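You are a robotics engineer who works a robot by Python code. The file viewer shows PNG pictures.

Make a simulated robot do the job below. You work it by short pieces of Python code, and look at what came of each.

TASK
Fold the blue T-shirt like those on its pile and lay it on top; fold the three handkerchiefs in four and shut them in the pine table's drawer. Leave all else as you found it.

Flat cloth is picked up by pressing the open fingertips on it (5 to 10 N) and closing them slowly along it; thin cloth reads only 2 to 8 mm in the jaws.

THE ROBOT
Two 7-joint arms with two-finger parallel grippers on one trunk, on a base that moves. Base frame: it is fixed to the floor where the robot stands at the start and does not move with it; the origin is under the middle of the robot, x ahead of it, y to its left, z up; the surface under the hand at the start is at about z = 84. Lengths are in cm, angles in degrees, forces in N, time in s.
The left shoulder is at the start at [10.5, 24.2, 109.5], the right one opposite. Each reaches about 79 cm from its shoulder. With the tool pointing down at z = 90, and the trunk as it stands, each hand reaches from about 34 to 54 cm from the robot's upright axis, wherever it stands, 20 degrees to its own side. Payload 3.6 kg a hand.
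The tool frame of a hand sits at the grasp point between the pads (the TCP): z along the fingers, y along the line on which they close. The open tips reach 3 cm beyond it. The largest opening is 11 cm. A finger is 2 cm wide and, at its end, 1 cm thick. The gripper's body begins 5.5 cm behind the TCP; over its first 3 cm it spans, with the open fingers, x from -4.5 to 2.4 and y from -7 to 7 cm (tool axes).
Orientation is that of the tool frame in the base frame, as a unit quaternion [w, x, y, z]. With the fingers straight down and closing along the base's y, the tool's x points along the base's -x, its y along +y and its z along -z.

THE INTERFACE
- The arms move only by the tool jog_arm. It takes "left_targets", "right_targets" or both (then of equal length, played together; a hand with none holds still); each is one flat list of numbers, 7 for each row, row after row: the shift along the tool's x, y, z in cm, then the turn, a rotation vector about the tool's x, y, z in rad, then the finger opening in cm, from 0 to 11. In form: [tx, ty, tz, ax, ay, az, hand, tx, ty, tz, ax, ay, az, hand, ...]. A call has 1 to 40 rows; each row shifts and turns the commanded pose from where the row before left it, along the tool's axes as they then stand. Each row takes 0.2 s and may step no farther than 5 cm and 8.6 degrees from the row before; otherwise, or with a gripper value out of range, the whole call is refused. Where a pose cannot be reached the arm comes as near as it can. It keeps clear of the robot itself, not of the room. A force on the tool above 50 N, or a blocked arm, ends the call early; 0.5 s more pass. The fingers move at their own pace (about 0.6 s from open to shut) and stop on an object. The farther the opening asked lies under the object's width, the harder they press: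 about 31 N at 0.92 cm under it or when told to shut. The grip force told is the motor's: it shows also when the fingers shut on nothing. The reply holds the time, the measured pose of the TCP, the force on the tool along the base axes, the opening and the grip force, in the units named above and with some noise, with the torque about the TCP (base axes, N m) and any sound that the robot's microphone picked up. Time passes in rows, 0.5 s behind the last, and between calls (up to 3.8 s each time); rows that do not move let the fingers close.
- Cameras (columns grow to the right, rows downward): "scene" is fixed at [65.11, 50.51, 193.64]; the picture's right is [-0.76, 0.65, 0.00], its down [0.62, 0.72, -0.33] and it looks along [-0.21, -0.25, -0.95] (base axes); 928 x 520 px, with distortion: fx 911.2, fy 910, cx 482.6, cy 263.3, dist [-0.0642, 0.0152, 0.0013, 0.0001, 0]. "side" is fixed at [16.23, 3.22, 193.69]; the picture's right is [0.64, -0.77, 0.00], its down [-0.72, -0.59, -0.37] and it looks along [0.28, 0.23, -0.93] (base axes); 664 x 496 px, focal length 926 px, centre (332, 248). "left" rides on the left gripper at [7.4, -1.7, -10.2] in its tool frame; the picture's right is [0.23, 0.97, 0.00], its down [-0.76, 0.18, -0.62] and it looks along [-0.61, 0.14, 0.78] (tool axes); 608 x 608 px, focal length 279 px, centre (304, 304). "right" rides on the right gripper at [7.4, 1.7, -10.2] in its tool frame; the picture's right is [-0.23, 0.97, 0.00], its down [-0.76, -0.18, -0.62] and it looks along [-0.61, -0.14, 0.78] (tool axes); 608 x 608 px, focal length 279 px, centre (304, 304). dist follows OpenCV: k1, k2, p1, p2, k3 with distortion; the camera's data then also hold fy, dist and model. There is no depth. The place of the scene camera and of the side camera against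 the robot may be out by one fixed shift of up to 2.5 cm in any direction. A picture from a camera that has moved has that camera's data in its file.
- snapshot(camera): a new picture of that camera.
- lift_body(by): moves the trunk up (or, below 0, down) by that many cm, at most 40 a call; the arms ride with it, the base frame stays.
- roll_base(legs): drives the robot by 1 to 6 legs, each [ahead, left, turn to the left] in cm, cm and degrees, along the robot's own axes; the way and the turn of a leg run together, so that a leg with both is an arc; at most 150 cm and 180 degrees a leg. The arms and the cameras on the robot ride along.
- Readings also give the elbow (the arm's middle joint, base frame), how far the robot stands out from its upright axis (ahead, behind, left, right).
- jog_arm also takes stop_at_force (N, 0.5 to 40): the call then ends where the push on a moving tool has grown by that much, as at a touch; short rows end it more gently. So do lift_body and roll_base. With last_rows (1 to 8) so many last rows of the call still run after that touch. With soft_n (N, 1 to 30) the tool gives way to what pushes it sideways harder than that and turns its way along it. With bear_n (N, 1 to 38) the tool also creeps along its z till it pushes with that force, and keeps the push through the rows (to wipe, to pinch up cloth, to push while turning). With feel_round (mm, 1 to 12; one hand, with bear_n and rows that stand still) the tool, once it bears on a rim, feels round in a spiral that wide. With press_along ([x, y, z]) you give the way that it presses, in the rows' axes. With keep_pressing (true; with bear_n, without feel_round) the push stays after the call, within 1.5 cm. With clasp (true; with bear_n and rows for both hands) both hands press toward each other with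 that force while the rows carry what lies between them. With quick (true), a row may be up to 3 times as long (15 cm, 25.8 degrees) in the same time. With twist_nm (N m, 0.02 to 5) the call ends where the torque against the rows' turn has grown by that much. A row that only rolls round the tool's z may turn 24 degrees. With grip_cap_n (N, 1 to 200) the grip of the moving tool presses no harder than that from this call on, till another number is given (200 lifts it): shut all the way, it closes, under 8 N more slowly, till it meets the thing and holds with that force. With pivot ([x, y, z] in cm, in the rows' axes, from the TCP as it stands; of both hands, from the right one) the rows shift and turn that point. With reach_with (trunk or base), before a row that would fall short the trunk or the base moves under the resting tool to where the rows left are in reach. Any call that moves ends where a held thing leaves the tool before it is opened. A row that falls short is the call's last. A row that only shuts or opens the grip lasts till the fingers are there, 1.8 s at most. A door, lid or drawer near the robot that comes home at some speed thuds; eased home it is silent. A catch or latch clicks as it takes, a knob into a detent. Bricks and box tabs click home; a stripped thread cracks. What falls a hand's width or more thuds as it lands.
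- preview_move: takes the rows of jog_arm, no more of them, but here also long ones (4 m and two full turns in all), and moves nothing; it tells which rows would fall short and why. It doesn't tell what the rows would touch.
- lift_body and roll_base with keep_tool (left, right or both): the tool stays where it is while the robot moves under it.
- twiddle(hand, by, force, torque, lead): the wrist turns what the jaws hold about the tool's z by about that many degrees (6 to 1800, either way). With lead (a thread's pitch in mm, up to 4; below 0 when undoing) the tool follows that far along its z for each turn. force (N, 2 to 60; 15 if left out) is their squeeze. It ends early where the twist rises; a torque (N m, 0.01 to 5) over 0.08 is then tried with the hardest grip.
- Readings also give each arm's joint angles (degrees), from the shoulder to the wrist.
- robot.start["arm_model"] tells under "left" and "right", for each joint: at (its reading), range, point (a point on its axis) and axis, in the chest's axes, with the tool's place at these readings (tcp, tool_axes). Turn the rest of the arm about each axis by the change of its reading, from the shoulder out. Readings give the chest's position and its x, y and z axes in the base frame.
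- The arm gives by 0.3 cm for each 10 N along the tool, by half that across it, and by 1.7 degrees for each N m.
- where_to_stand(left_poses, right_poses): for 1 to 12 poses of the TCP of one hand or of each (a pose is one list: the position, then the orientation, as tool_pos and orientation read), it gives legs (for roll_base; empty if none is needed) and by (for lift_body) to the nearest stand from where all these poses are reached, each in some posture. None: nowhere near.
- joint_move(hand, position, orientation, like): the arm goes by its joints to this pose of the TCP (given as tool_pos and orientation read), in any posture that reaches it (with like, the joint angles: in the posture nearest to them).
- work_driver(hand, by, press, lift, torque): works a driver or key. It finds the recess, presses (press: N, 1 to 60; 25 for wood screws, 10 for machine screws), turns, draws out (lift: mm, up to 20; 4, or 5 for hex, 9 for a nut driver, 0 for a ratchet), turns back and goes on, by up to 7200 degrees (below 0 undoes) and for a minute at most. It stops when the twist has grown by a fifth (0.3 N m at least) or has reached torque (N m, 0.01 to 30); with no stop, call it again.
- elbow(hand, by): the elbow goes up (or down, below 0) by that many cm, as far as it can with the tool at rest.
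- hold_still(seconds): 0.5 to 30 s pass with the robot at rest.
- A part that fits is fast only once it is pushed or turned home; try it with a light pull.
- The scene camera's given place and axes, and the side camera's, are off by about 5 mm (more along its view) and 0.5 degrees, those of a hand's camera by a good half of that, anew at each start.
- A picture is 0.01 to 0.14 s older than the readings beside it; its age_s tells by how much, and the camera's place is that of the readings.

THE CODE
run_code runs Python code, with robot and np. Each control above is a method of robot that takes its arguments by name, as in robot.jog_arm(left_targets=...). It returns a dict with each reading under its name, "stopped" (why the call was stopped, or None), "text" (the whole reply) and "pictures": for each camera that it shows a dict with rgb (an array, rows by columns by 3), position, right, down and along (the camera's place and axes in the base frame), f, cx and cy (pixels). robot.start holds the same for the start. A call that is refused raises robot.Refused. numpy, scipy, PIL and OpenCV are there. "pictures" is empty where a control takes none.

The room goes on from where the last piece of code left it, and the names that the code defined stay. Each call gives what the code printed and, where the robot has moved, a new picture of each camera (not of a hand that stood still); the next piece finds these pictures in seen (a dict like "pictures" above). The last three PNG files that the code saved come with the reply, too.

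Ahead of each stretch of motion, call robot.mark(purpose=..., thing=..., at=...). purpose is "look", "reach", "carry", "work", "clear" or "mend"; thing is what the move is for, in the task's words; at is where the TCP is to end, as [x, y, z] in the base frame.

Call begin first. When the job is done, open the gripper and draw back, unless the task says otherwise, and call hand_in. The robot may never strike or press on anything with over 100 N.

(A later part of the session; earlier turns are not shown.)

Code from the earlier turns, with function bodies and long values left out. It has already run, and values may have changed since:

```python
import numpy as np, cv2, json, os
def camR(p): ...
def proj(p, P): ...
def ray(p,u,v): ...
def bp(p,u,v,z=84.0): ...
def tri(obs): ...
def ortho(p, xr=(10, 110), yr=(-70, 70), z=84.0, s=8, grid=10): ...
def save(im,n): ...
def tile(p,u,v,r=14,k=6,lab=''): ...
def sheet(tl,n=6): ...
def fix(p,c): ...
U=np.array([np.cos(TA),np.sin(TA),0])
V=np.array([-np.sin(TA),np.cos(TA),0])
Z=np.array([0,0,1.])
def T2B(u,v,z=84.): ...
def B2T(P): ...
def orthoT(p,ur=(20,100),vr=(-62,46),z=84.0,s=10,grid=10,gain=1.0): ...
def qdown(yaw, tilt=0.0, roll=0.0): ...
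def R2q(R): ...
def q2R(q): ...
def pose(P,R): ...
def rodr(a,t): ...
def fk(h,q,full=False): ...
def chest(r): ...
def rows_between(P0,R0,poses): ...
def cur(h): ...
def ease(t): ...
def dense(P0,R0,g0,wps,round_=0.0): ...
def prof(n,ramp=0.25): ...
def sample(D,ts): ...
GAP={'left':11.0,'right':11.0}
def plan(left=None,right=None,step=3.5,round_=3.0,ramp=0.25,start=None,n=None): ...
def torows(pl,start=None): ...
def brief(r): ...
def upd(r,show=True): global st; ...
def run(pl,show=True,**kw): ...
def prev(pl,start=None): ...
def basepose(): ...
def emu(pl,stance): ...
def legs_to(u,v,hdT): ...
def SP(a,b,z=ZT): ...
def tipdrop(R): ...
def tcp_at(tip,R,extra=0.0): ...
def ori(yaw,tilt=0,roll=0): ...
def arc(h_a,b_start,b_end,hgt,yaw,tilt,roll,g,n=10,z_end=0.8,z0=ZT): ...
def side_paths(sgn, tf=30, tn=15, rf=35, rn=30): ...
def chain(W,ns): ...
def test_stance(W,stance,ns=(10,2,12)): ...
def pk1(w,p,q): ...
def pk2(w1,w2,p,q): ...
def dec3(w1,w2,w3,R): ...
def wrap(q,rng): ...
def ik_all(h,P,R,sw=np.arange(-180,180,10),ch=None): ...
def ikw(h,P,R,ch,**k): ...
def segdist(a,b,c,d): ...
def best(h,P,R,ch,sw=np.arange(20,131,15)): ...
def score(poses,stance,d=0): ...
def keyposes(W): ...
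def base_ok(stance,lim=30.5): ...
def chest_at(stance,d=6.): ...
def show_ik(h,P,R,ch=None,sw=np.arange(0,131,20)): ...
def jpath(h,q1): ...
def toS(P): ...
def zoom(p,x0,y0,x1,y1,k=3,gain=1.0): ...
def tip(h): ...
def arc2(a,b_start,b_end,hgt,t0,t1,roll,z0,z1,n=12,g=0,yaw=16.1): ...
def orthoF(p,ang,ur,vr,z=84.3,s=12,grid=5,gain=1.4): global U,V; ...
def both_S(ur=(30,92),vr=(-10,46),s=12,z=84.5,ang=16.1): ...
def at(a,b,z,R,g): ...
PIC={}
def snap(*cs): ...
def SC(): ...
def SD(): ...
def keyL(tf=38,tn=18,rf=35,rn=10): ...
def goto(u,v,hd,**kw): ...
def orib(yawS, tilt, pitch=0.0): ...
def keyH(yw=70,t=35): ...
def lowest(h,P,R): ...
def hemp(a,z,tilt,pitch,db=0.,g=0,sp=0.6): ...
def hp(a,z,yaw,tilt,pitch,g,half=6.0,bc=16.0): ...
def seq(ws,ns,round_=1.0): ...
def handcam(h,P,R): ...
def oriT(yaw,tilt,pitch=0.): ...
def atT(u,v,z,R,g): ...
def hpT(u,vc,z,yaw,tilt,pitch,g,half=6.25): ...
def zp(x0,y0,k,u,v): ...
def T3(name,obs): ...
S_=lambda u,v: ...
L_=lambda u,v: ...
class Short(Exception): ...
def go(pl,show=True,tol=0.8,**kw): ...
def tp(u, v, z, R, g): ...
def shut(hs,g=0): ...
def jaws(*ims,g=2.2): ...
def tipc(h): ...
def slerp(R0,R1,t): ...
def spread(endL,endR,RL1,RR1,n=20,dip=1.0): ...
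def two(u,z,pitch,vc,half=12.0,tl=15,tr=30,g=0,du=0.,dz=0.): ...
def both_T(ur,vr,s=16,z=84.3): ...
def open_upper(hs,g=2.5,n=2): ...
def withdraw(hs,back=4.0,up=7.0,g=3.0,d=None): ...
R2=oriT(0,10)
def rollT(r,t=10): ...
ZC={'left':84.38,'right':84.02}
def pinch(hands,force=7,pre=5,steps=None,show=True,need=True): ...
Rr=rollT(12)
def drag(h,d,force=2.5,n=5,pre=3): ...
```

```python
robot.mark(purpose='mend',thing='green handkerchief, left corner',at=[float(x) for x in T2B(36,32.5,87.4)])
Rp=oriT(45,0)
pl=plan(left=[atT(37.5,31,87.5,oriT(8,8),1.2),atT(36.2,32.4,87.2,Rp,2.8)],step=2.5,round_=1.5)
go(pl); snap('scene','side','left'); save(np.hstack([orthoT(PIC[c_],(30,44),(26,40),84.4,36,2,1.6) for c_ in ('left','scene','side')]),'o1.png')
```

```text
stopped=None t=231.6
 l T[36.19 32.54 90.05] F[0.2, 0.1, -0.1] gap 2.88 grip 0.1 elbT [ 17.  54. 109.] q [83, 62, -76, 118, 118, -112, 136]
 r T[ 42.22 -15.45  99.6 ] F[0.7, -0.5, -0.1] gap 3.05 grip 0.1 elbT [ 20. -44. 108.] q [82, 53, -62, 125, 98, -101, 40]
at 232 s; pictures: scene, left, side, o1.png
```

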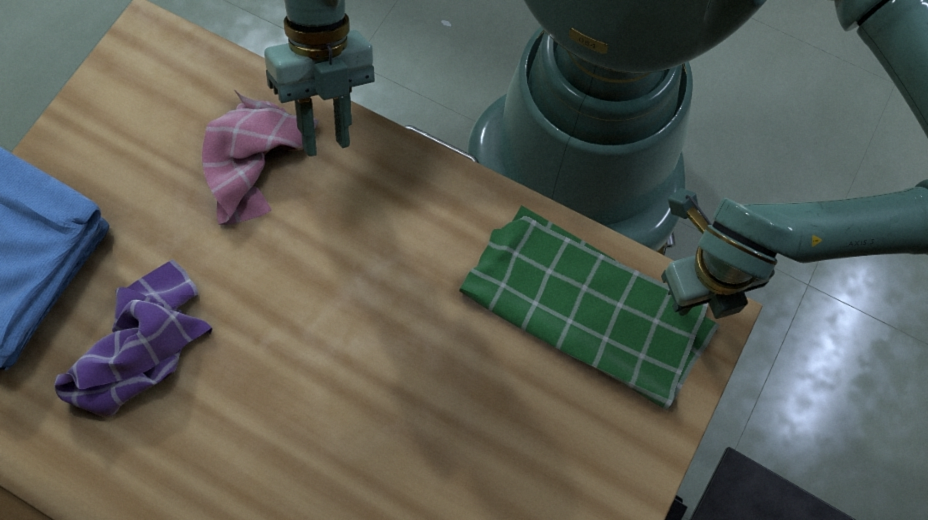

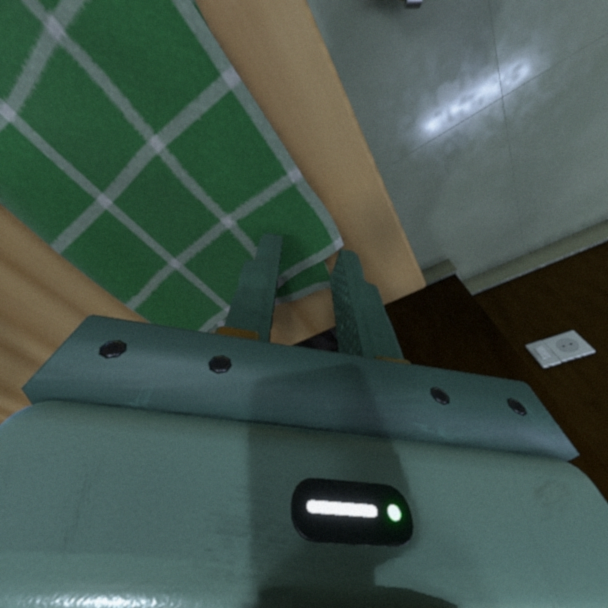

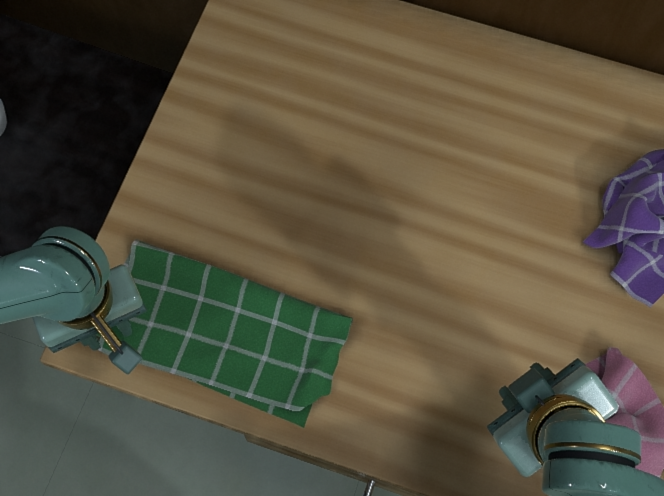

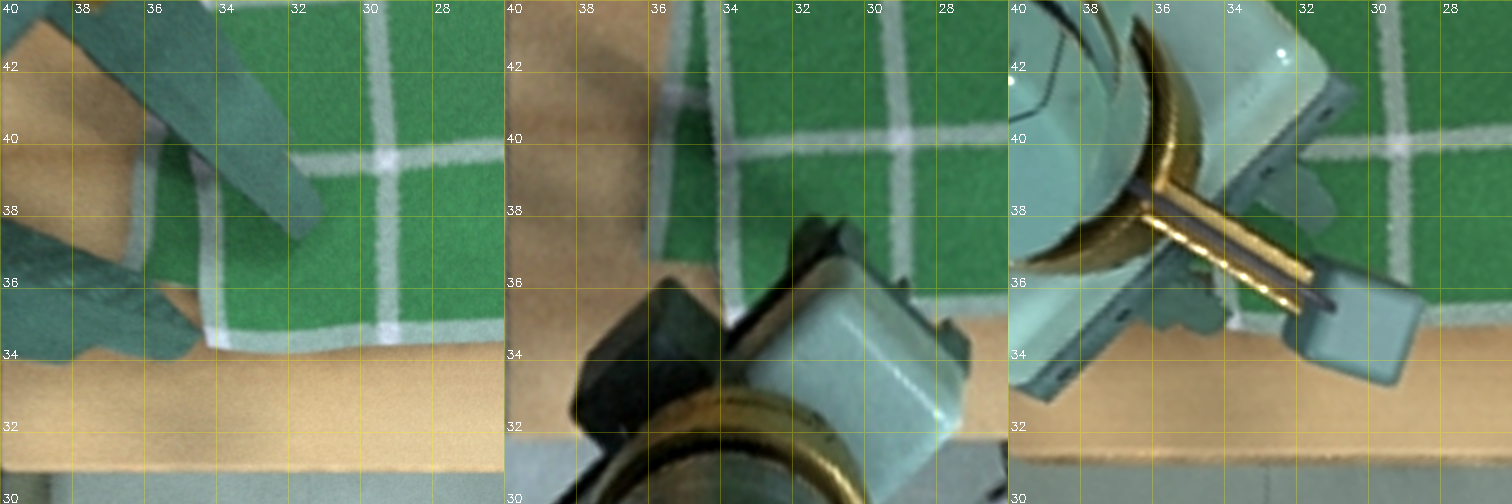

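```python
go(plan(left=[atT(35.75,32.95,85.2,Rp,2.4),atT(35.75,32.95,ZC['left']-0.1,Rp,2.4)],step=1.0),stop_at_force=5,show=False); snap('left'); a=PIC['left']['rgb'].copy()
pinch(['left'],7); snap('left'); b_=PIC['left']['rgb'].copy()
go(plan(left=[atT(37.5,32,90,Rp,0)],n=5)); snap('scene','side','left'); jaws(a,b_,g=1.8)
```

```text
stopped=None t=236.1
 l T[35.8  32.9  87.34] F[0.4, -0.9, 8.6] gap 0.00 grip 23.9 elbT [ 17.  54. 107.] q [79, 62, -76, 117, 113, -108, 133]
 r T[ 42.17 -15.49  99.63] F[0.5, -0.6, 0.1] gap 3.05 grip 0.0 elbT [ 20. -44. 108.] q [82, 53, -62, 125, 98, -101, 40]
Traceback (most recent call last):
  File "code78", line 3, in <module>
    pinch(['left'],7); snap('left'); b_=PIC['left']['rgb'].copy()
    ~~~~~^^^^^^^^^^^^
  File "code73", line 11, in pinch
    if need and any(r[h+'_finger_gap']<0.08 for h in hands): raise Short('nothing in the jaws')
                                                             ^^^^^^^^^^^^^^^^^^^^^^^^^^^^^^^^^^
Short: nothing in the jaws
at 236 s; pictures: scene, left, side
```

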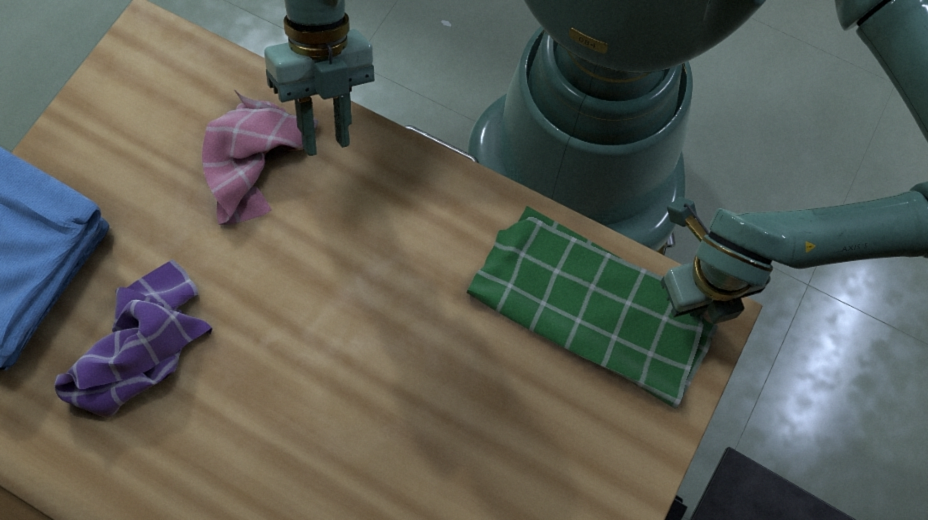

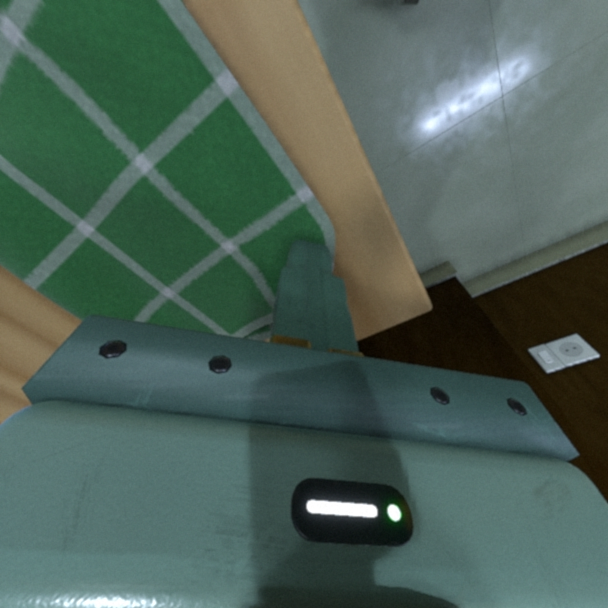

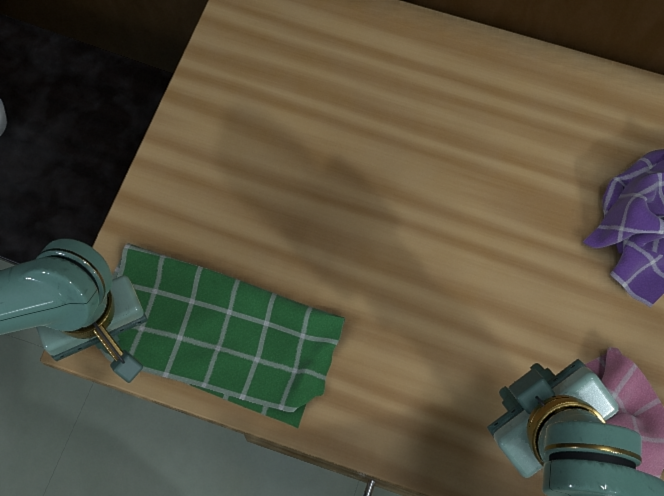

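```python
go(plan(left=[atT(35.75,33,85.6,Rp,0),atT(35.6,33.2,87.2,Rp,3.6)],step=1.2),show=False); snap('scene','side','left'); save(np.hstack([orthoT(PIC[c_],(30,44),(26,40),84.4,36,2,1.6) for c_ in ('left','scene','side')]),'o2.png'); both_T((28,60),(0,42),s=18); jaws(a,PIC['left']['rgb'],g=1.8); 
```

```text
at 237 s; pictures: scene, left, side, o2.png, o1.png
```

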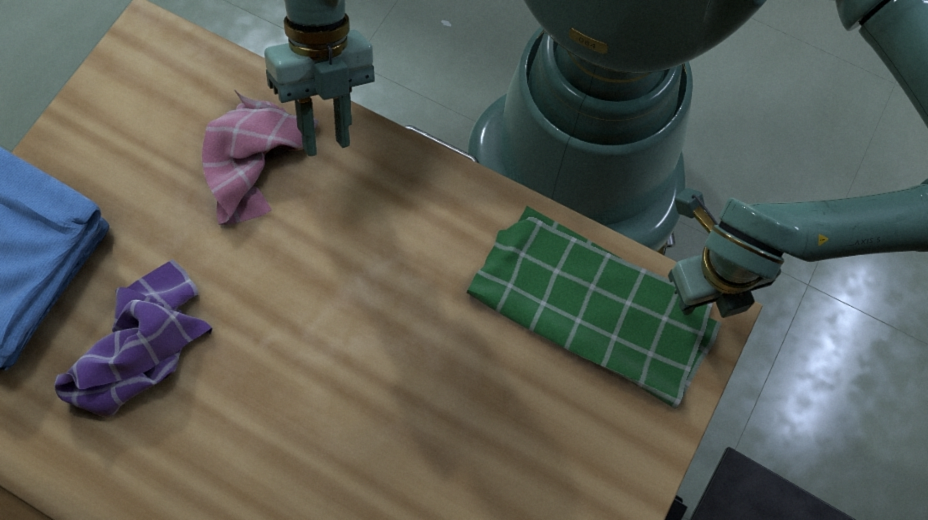

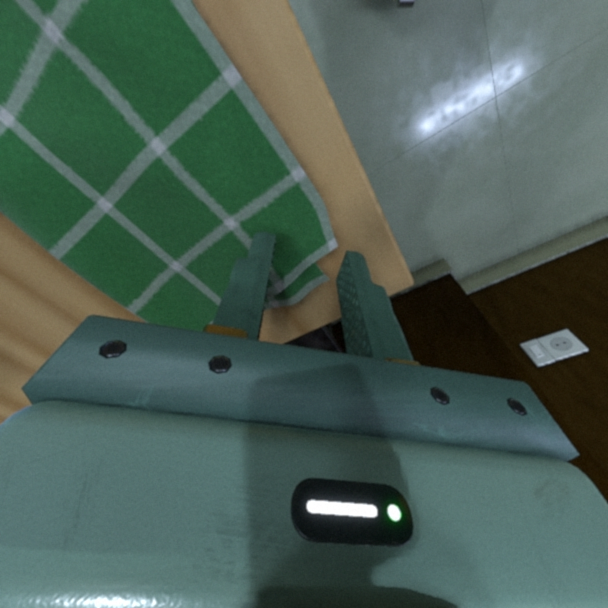

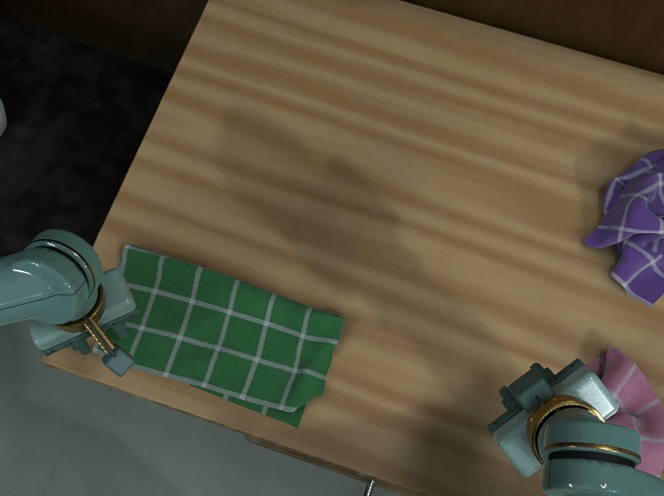

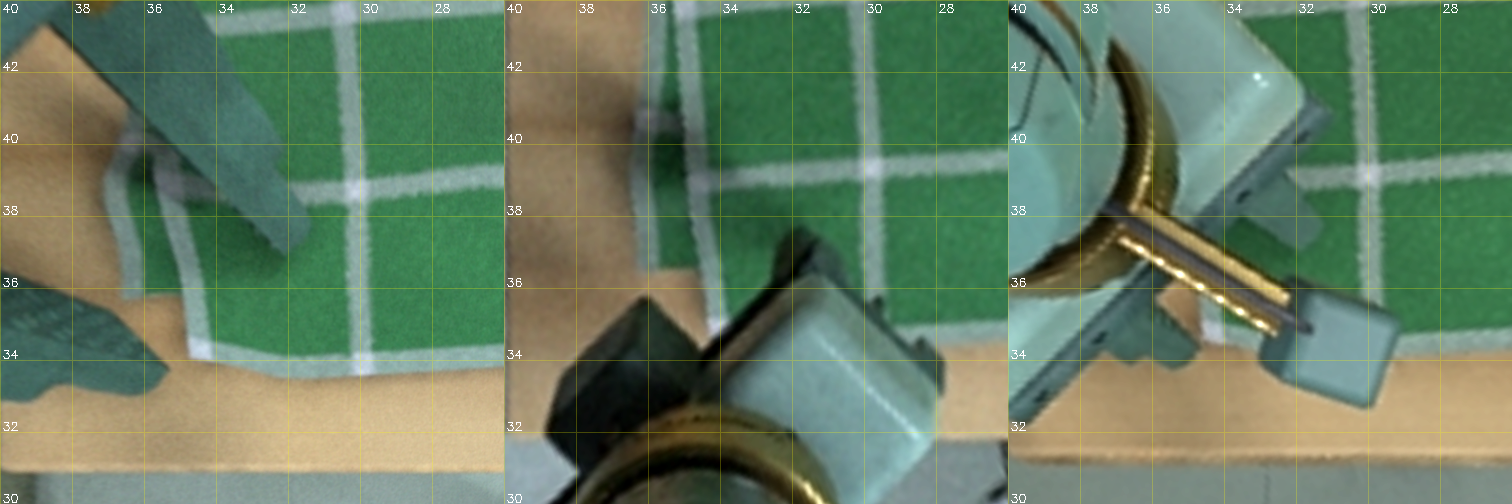

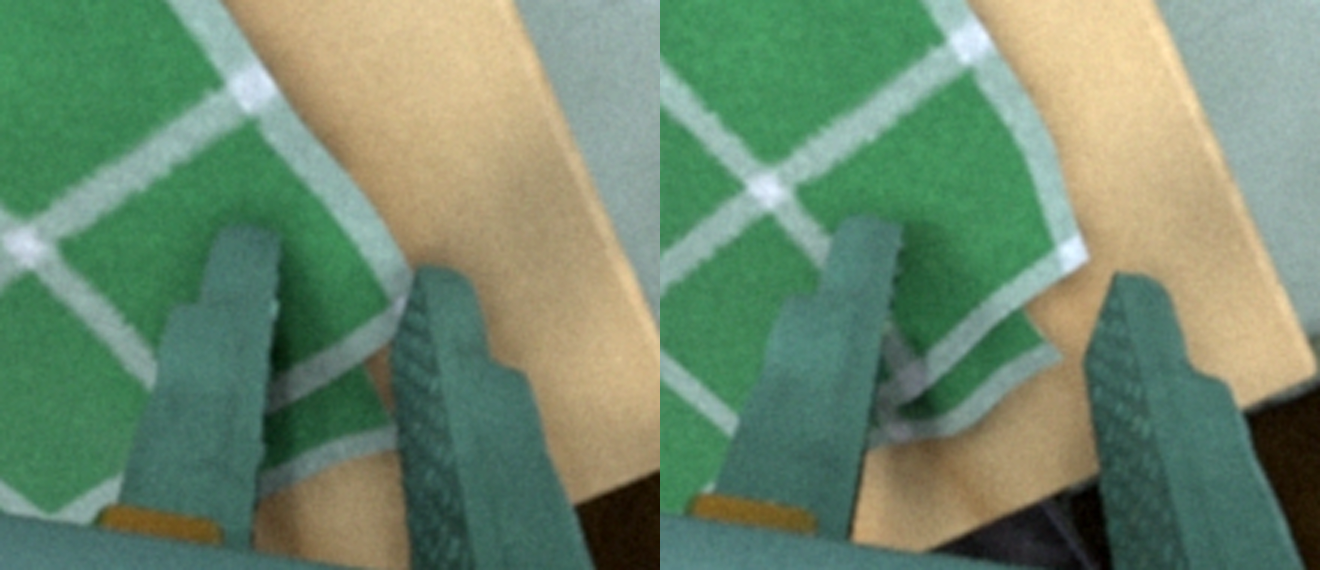

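```python
Rq=oriT(10,5)
go(plan(left=[atT(38,32.3,86.5,oriT(25,3),1.2),atT(38.6,32,84.55,Rq,0.6)],step=1.8,round_=1),show=False)
drag('left',-U*5.5,n=8); snap('scene','side','left'); save(np.hstack([orthoT(PIC[c_],(24,42),(24,40),84.3,30,2,1.6) for c_ in ('left','scene','side')]),'o2.png')
```

```text
stopped=None t=242.3
 l T[32.84 31.92 87.35] F[0.9, 0.5, 3.6] gap 0.55 grip 0.2 elbT [ 15.  55. 107.] q [74, 66, -73, 128, 105, -107, 105]
 r T[ 42.2  -15.47  99.61] F[0.4, -0.7, 0.2] gap 3.05 grip 0.1 elbT [ 20. -44. 108.] q [82, 53, -62, 125, 98, -101, 40]
at 242 s; pictures: scene, left, side, o2.png
```

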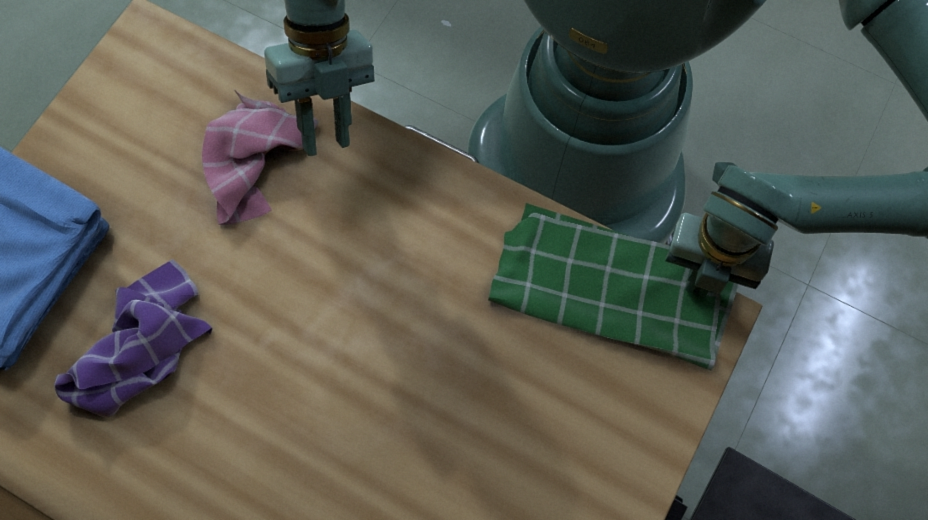

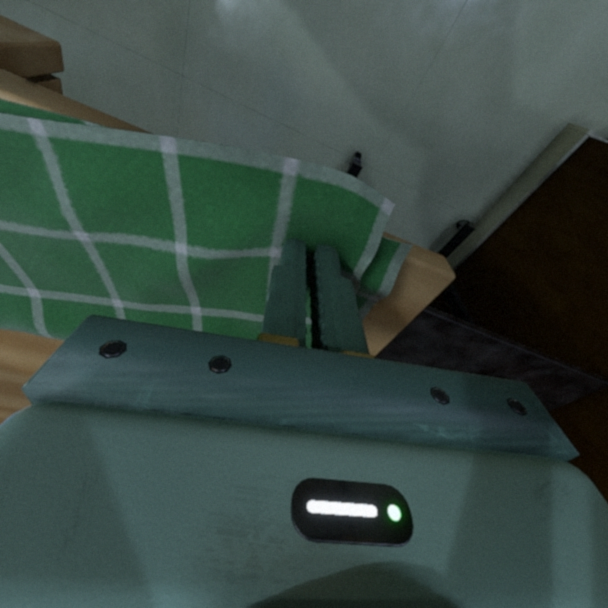

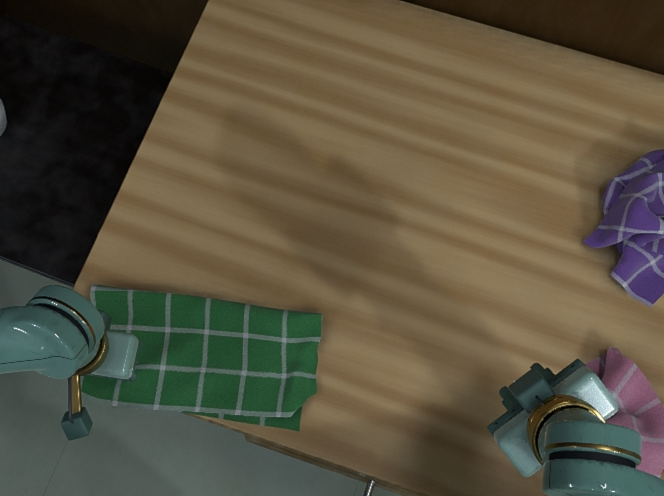

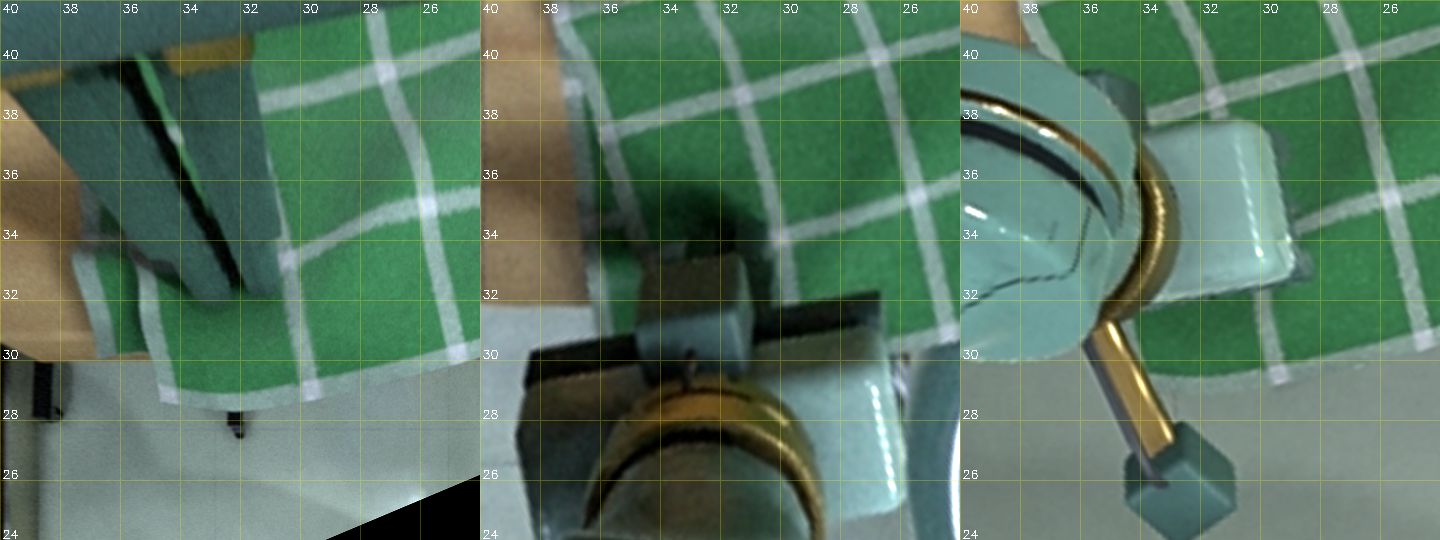

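```python
def Rz(a): return rodr(Z,np.radians(a))
Ro=Rz(27)@rollT(-70,0); print(B2T(Ro[:,2]).round(2),B2T(Ro[:,1]).round(2))
G=T2B(29.3,32.9,84.15)
pl=plan(left=[atT(33,32.3,87.5,Rq,1.5),tp(27.5,37.5,89.5,slerp(Rq,Ro,0.6),3),tp(*B2T(G-Ro[:,2]*4.5-Z*1.3),Ro,3),tp(*B2T(G),Ro,3)],step=2.2,round_=1.5)
go(pl); snap('scene','side','left'); jaws(PIC['left']['rgb'],g=1.8); save(np.hstack([zoom(SC(),660,210,800,330,5,1.8),zoom(SD(),20,330,160,450,5,1.8)]),'o2.png')
```

```text
[ 0.43 -0.84 -0.34] [-0.16  0.3  -0.94]
PREVIEW: left hand would fall short: row 18, 19, 21 (row 18: joint 3, 5 at its end (1 is at the shoulder); short by 1.0 cm and 2.0 degrees; another posture of the arm reaches the last pose; with reach_with the robot looks for a place from which the rows are in reach)
Traceback (most recent call last):
  File "code81", line 6, in <module>
    go(pl); snap('scene','side','left'); jaws(PIC['left']['rgb'],g=1.8); save(np.hstack([zoom(SC(),660,210,800,330,5,1.8),zoom(SD(),20,330,160,450,5,1.8)]),'o2.png')
    ~~^^^^
  File "code55", line 5, in go
    if not t.startswith('every'): print('PREVIEW:',t); raise Short('not run')
                                                       ^^^^^^^^^^^^^^^^^^^^^^
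Short: not run
at 242 s; pictures: scene, side
```

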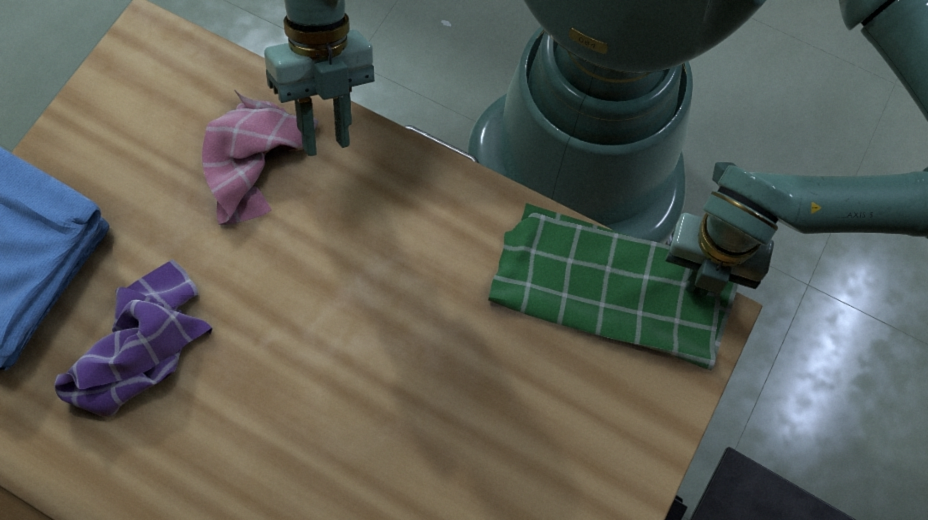

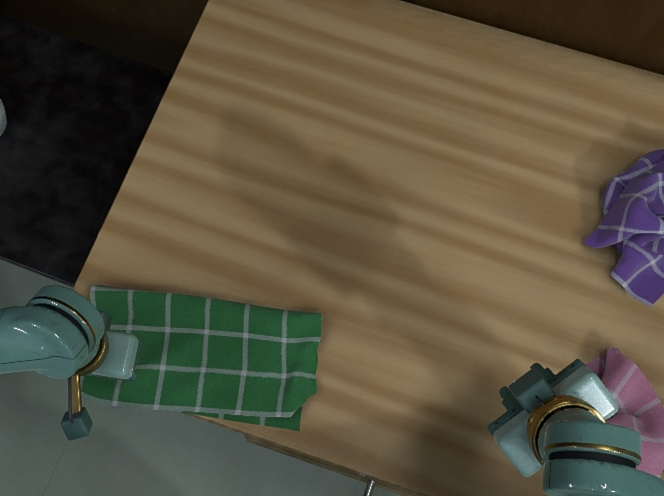

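```python
go(plan(left=[atT(33,32,88.5,Rq,2)],n=3),show=False)
goto(-9,19,0)
for ro in (-70,-60,-50):
    Ro=Rz(27)@rollT(ro,0)
    pl=plan(left=[tp(28,41,88,slerp(Rq,Ro,0.6),3),tp(*B2T(G-Ro[:,2]*4.5-Z*1.3),Ro,3),tp(*B2T(G),Ro,3)],step=2.2,round_=1.5)
    t=prev(pl); print(ro,t[:150])
    if t.startswith('every'): break
go(pl); snap('scene','side','left'); jaws(PIC['left']['rgb'],g=1.8); save(np.hstack([zoom(SC(),660,210,800,330,5,1.8),zoom(SD(),20,330,160,450,5,1.8)]),'o2.png')
```

```text
base [-8.8 18.5  0. ] 0.1 None
-70 every row is in reach
stopped=None t=250.7
 l T[28.07 35.34 85.14] F[-2.5, -1.1, -1.4] gap 2.94 grip 0.1 elbT [  3.  72. 103.] q [18, 75, -51, 131, 135, -7, 4]
 r T[42.23 -0.83 99.59] F[0.6, -0.6, 0.2] gap 3.05 grip 0.1 elbT [ 20. -29. 108.] q [82, 53, -62, 125, 98, -101, 40]
at 251 s; pictures: scene, right, left, side, o1.png, o2.png
```

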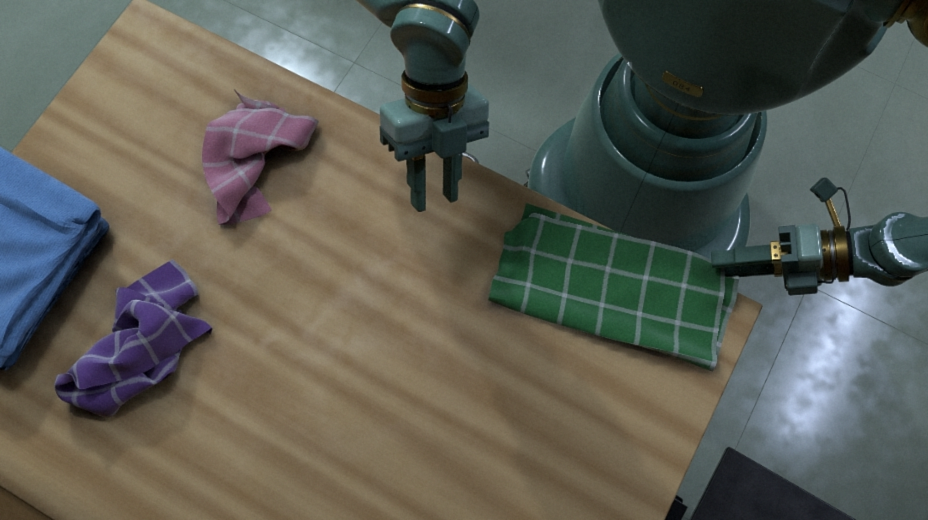

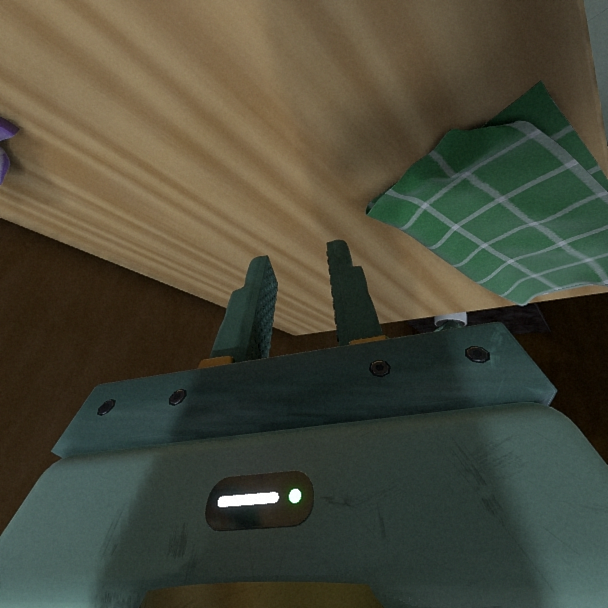

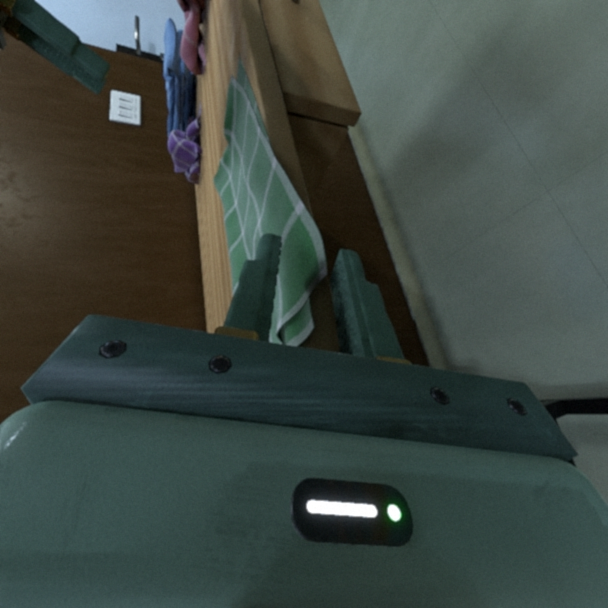

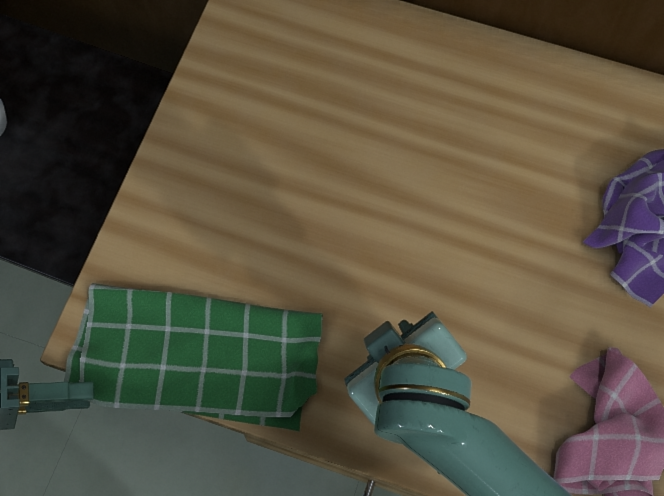

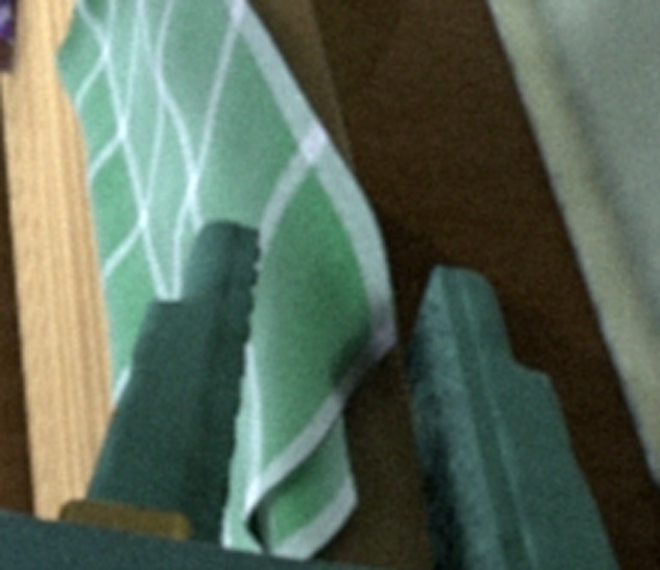

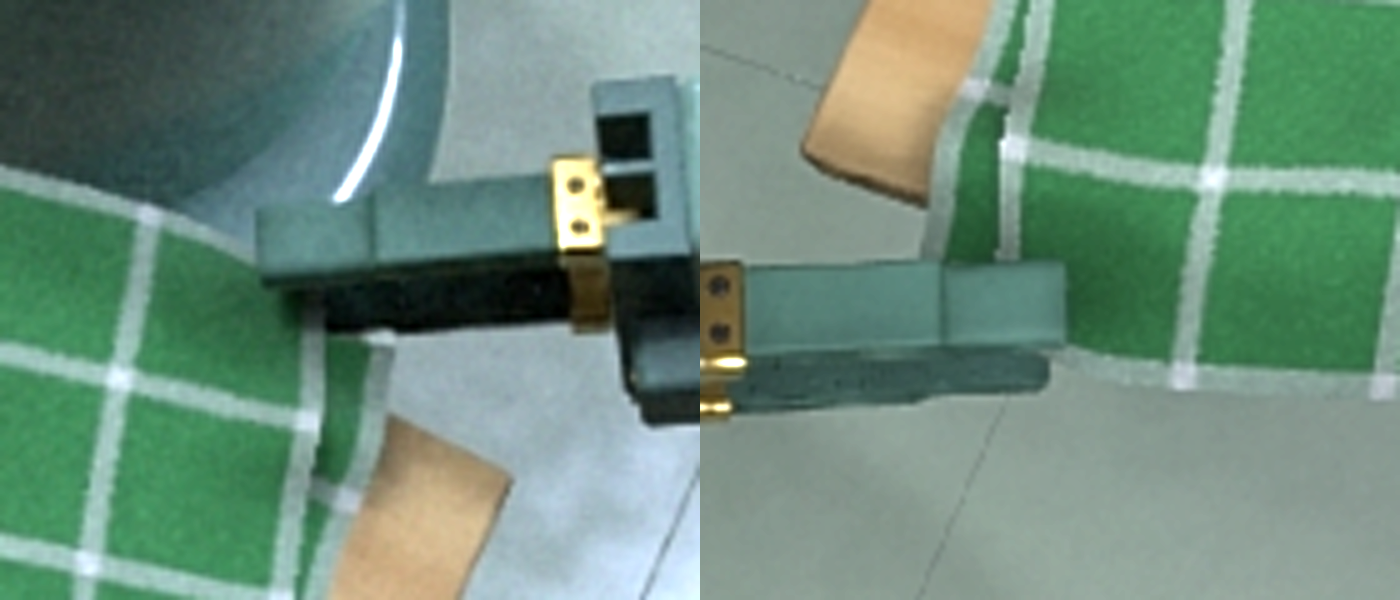

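```python
P,R=cur('left'); go(plan(left=[(P+R[:,2]*0.8-Z*0.15,R,2.2)],n=2),show=False); r=shut(['left'])
assert r['left_finger_gap']>0.08
robot.mark(purpose='mend',thing='green handkerchief, lift and reopen it',at=[float(x) for x in T2B(44,30,127)])
RLh=oriT(-90,25,15)
pl=plan(left=[tp(30.5,32.5,92,Rz(15)@rollT(-50,0),0),tp(36,29,105,oriT(-30,15,10),0),tp(45,28,125,RLh,0)],right=[tp(45,0,103,oriT(80,55),4)],step=2.6,round_=4)
go(pl); upd(robot.hold_still(seconds=1.0),False); snap('scene','side','left','right')
```

```text
stopped=None t=252.0
 l T[28.34 34.64 84.76] F[-3.7, -2.1, -1.1] gap 0.20 grip 31.2 elbT [  4.  72. 103.] q [23, 74, -56, 130, 132, -6, 6]
 r T[42.21 -0.82 99.6 ] F[0.6, -0.6, 0.2] gap 3.05 grip 0.1 elbT [ 20. -29. 108.] q [82, 53, -62, 125, 98, -101, 40]
stopped=None t=259.0
 l T[ 44.3   29.29 127.61] F[-1.5, -0.9, -0.9] gap 0.20 grip 31.0 elbT [ 23.  56. 130.] q [138, 31, -88, 78, 156, -106, -5]
 r T[ 44.64  -2.43 104.7 ] F[0.2, -1.1, 0.9] gap 3.95 grip 0.0 elbT [ 18. -30. 105.] q [70, 55, -42, 99, 139, -87, -19]
at 261 s; pictures: scene, right, left, side
```

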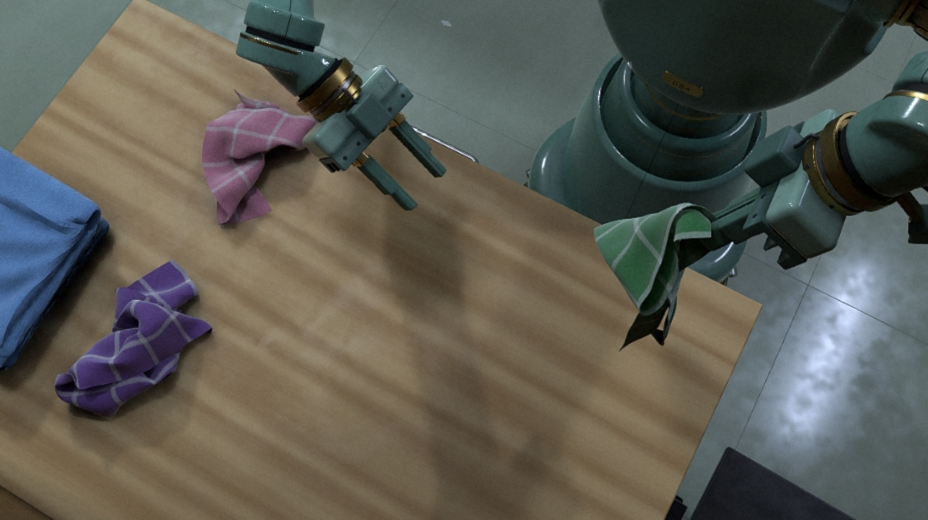

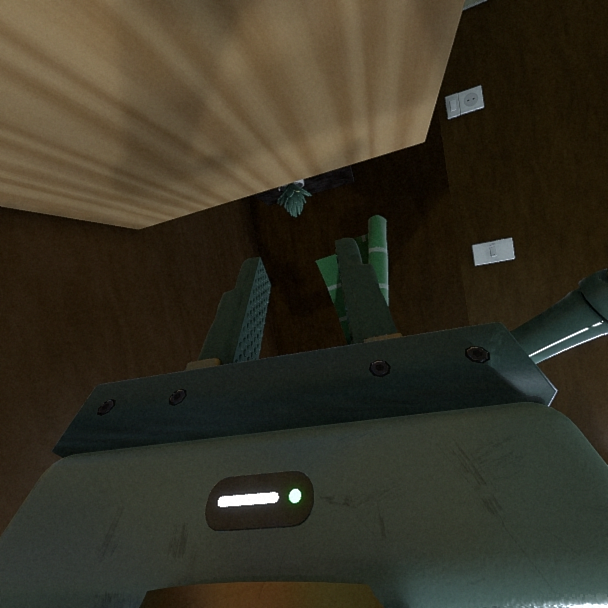

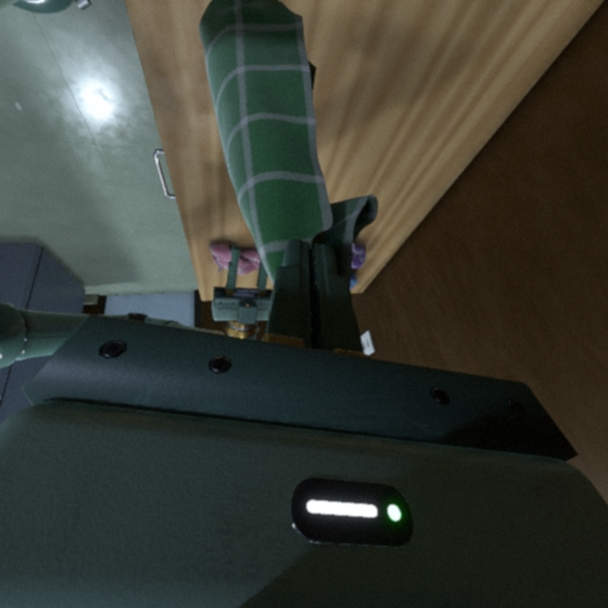

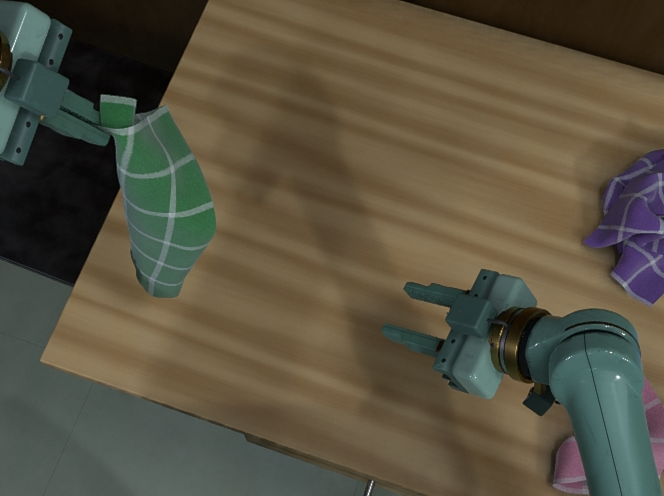

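```python
save(np.hstack([zoom(SC(),580,185,740,365,5,2.2),zoom(SD(),70,80,230,260,5,1.8)]),'o1.png')
save(np.hstack([zoom(PIC['left'],180,0,400,300,3,2.2),zoom(PIC['right'],290,195,410,345,6,2.5)]),'o2.png')
```

```text
at 261 s; pictures: o1.png, o2.png
```

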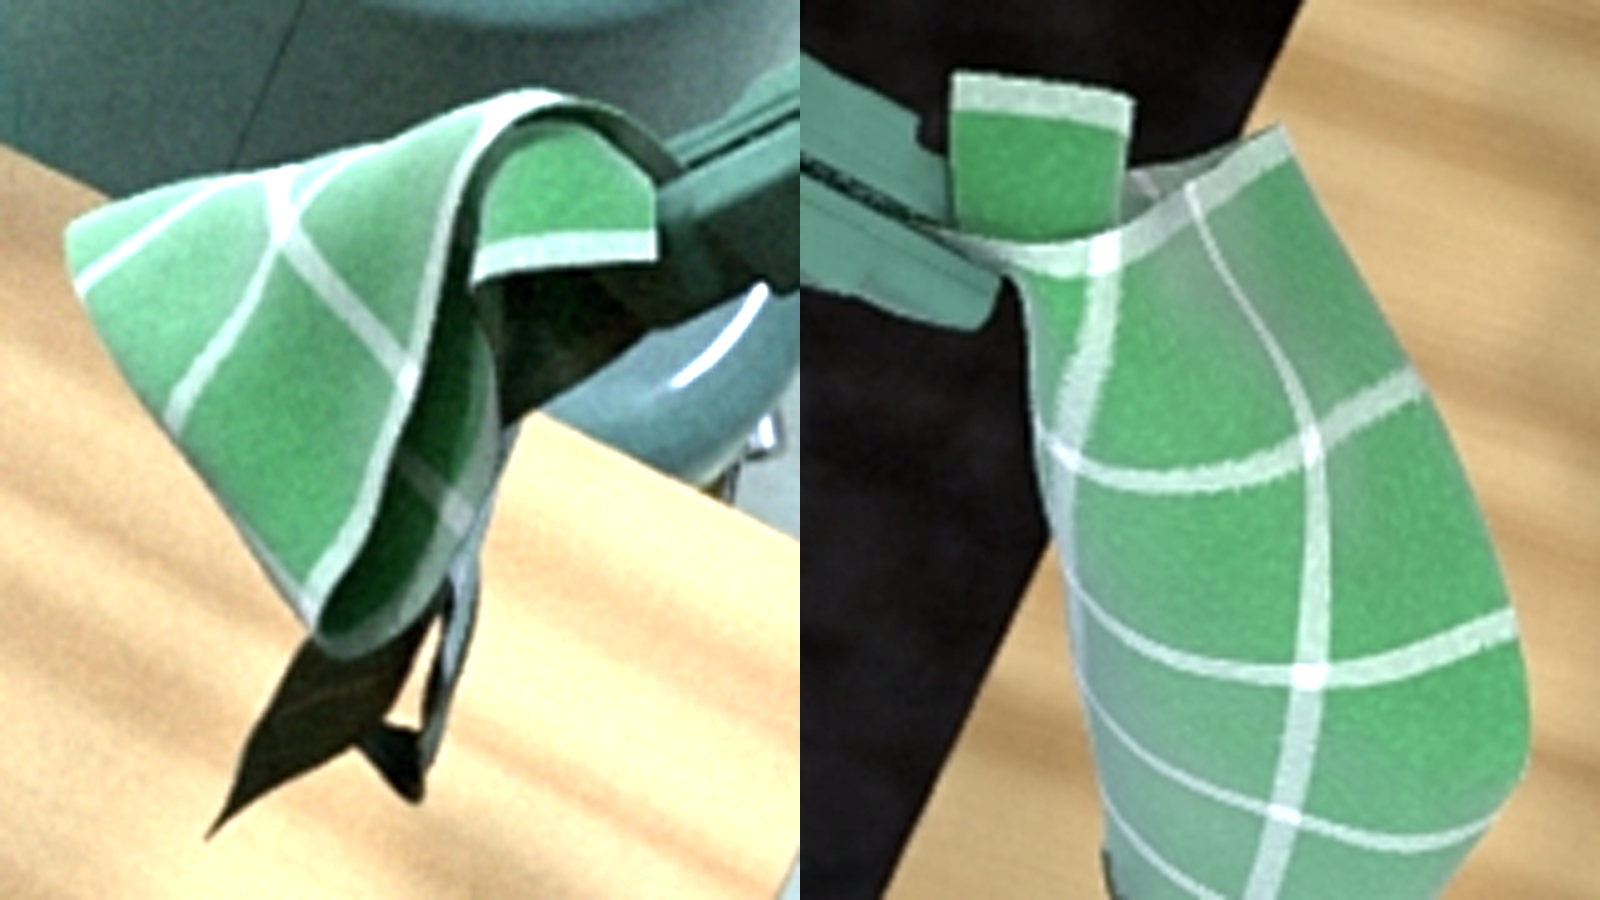

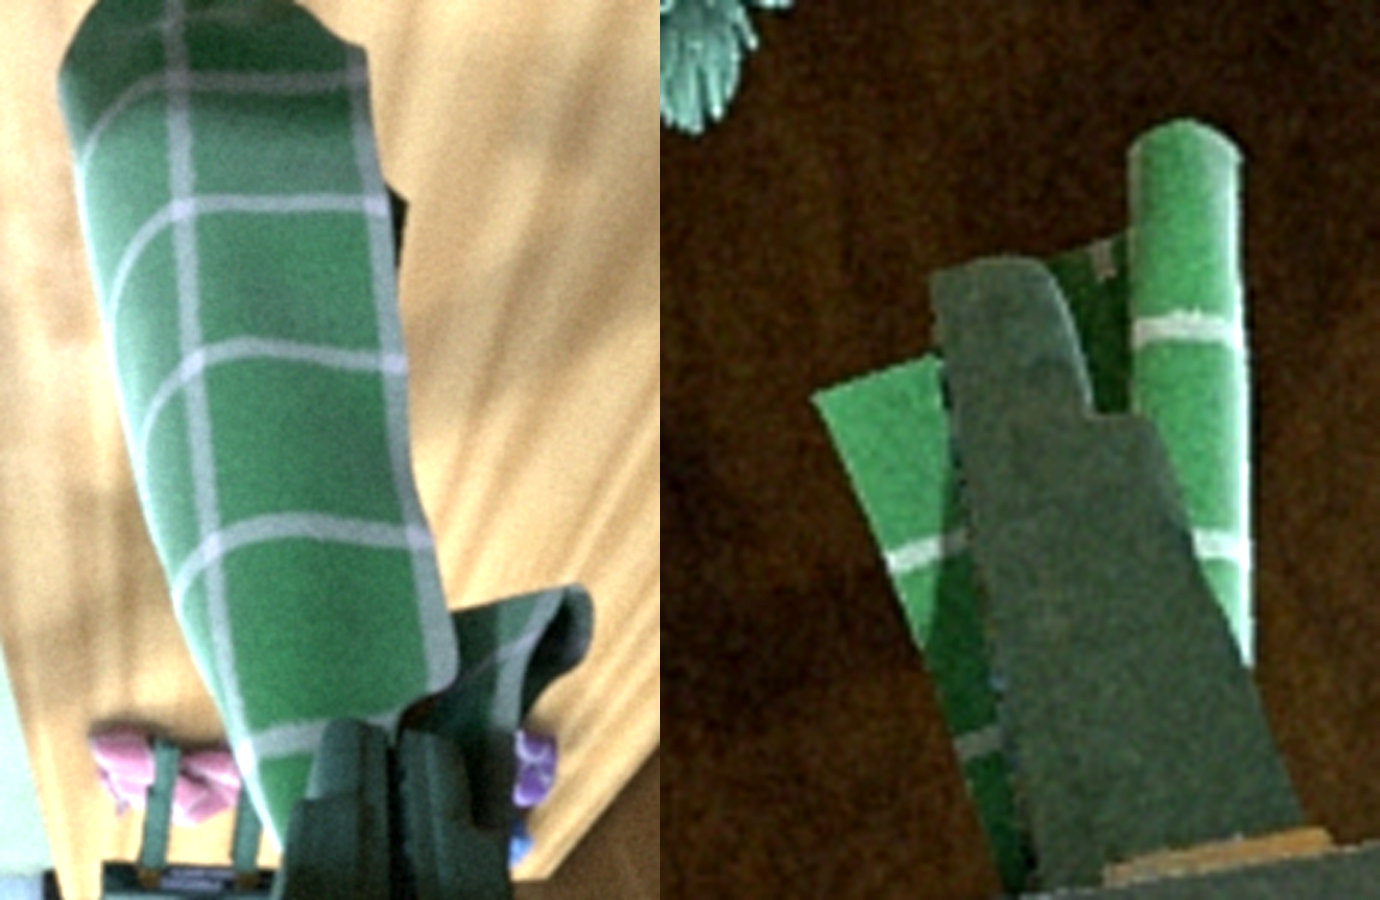

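```python
S_=lambda u,v:(SC(),)+zp(580,185,5,u,v); R_=lambda u,v:(PIC['right'],)+tuple(np.array(zp(290,195,6,u-660,v))-[-1,4])
c1=T3('C1',[S_(206,842),R_(812,397),(PIC['left'],315-3,67)])
T3('C1b',[S_(206,842),R_(812,397)])
T3('low',[S_(420,803),R_(1185,120)])
print(B2T(tipc('left')))
for z in (99,101,103): print(z,[B2T(bp(*S_(u,v),z)).round(1).tolist() for u,v in ((250,745),(355,745),(300,640))])
```

```text
C1 [ 50.6  26.2 100.2] [0.43 0.37 0.36]
C1b [ 50.7  26.5 100.1] [0.31 0.31]
low [43.2 30.8 94. ] [2.21 2.21]
[ 44.98324724  28.01196455 124.97372016]
99 [[47.7, 26.5, 99.0], [46.6, 28.5, 99.0], [45.1, 26.5, 99.0]]
101 [[48.3, 26.5, 101.0], [47.3, 28.4, 101.0], [45.7, 26.4, 101.0]]
103 [[48.9, 26.4, 103.0], [47.9, 28.3, 103.0], [46.4, 26.4, 103.0]]
at 261 s; pictures: none, as the robot has not moved
```

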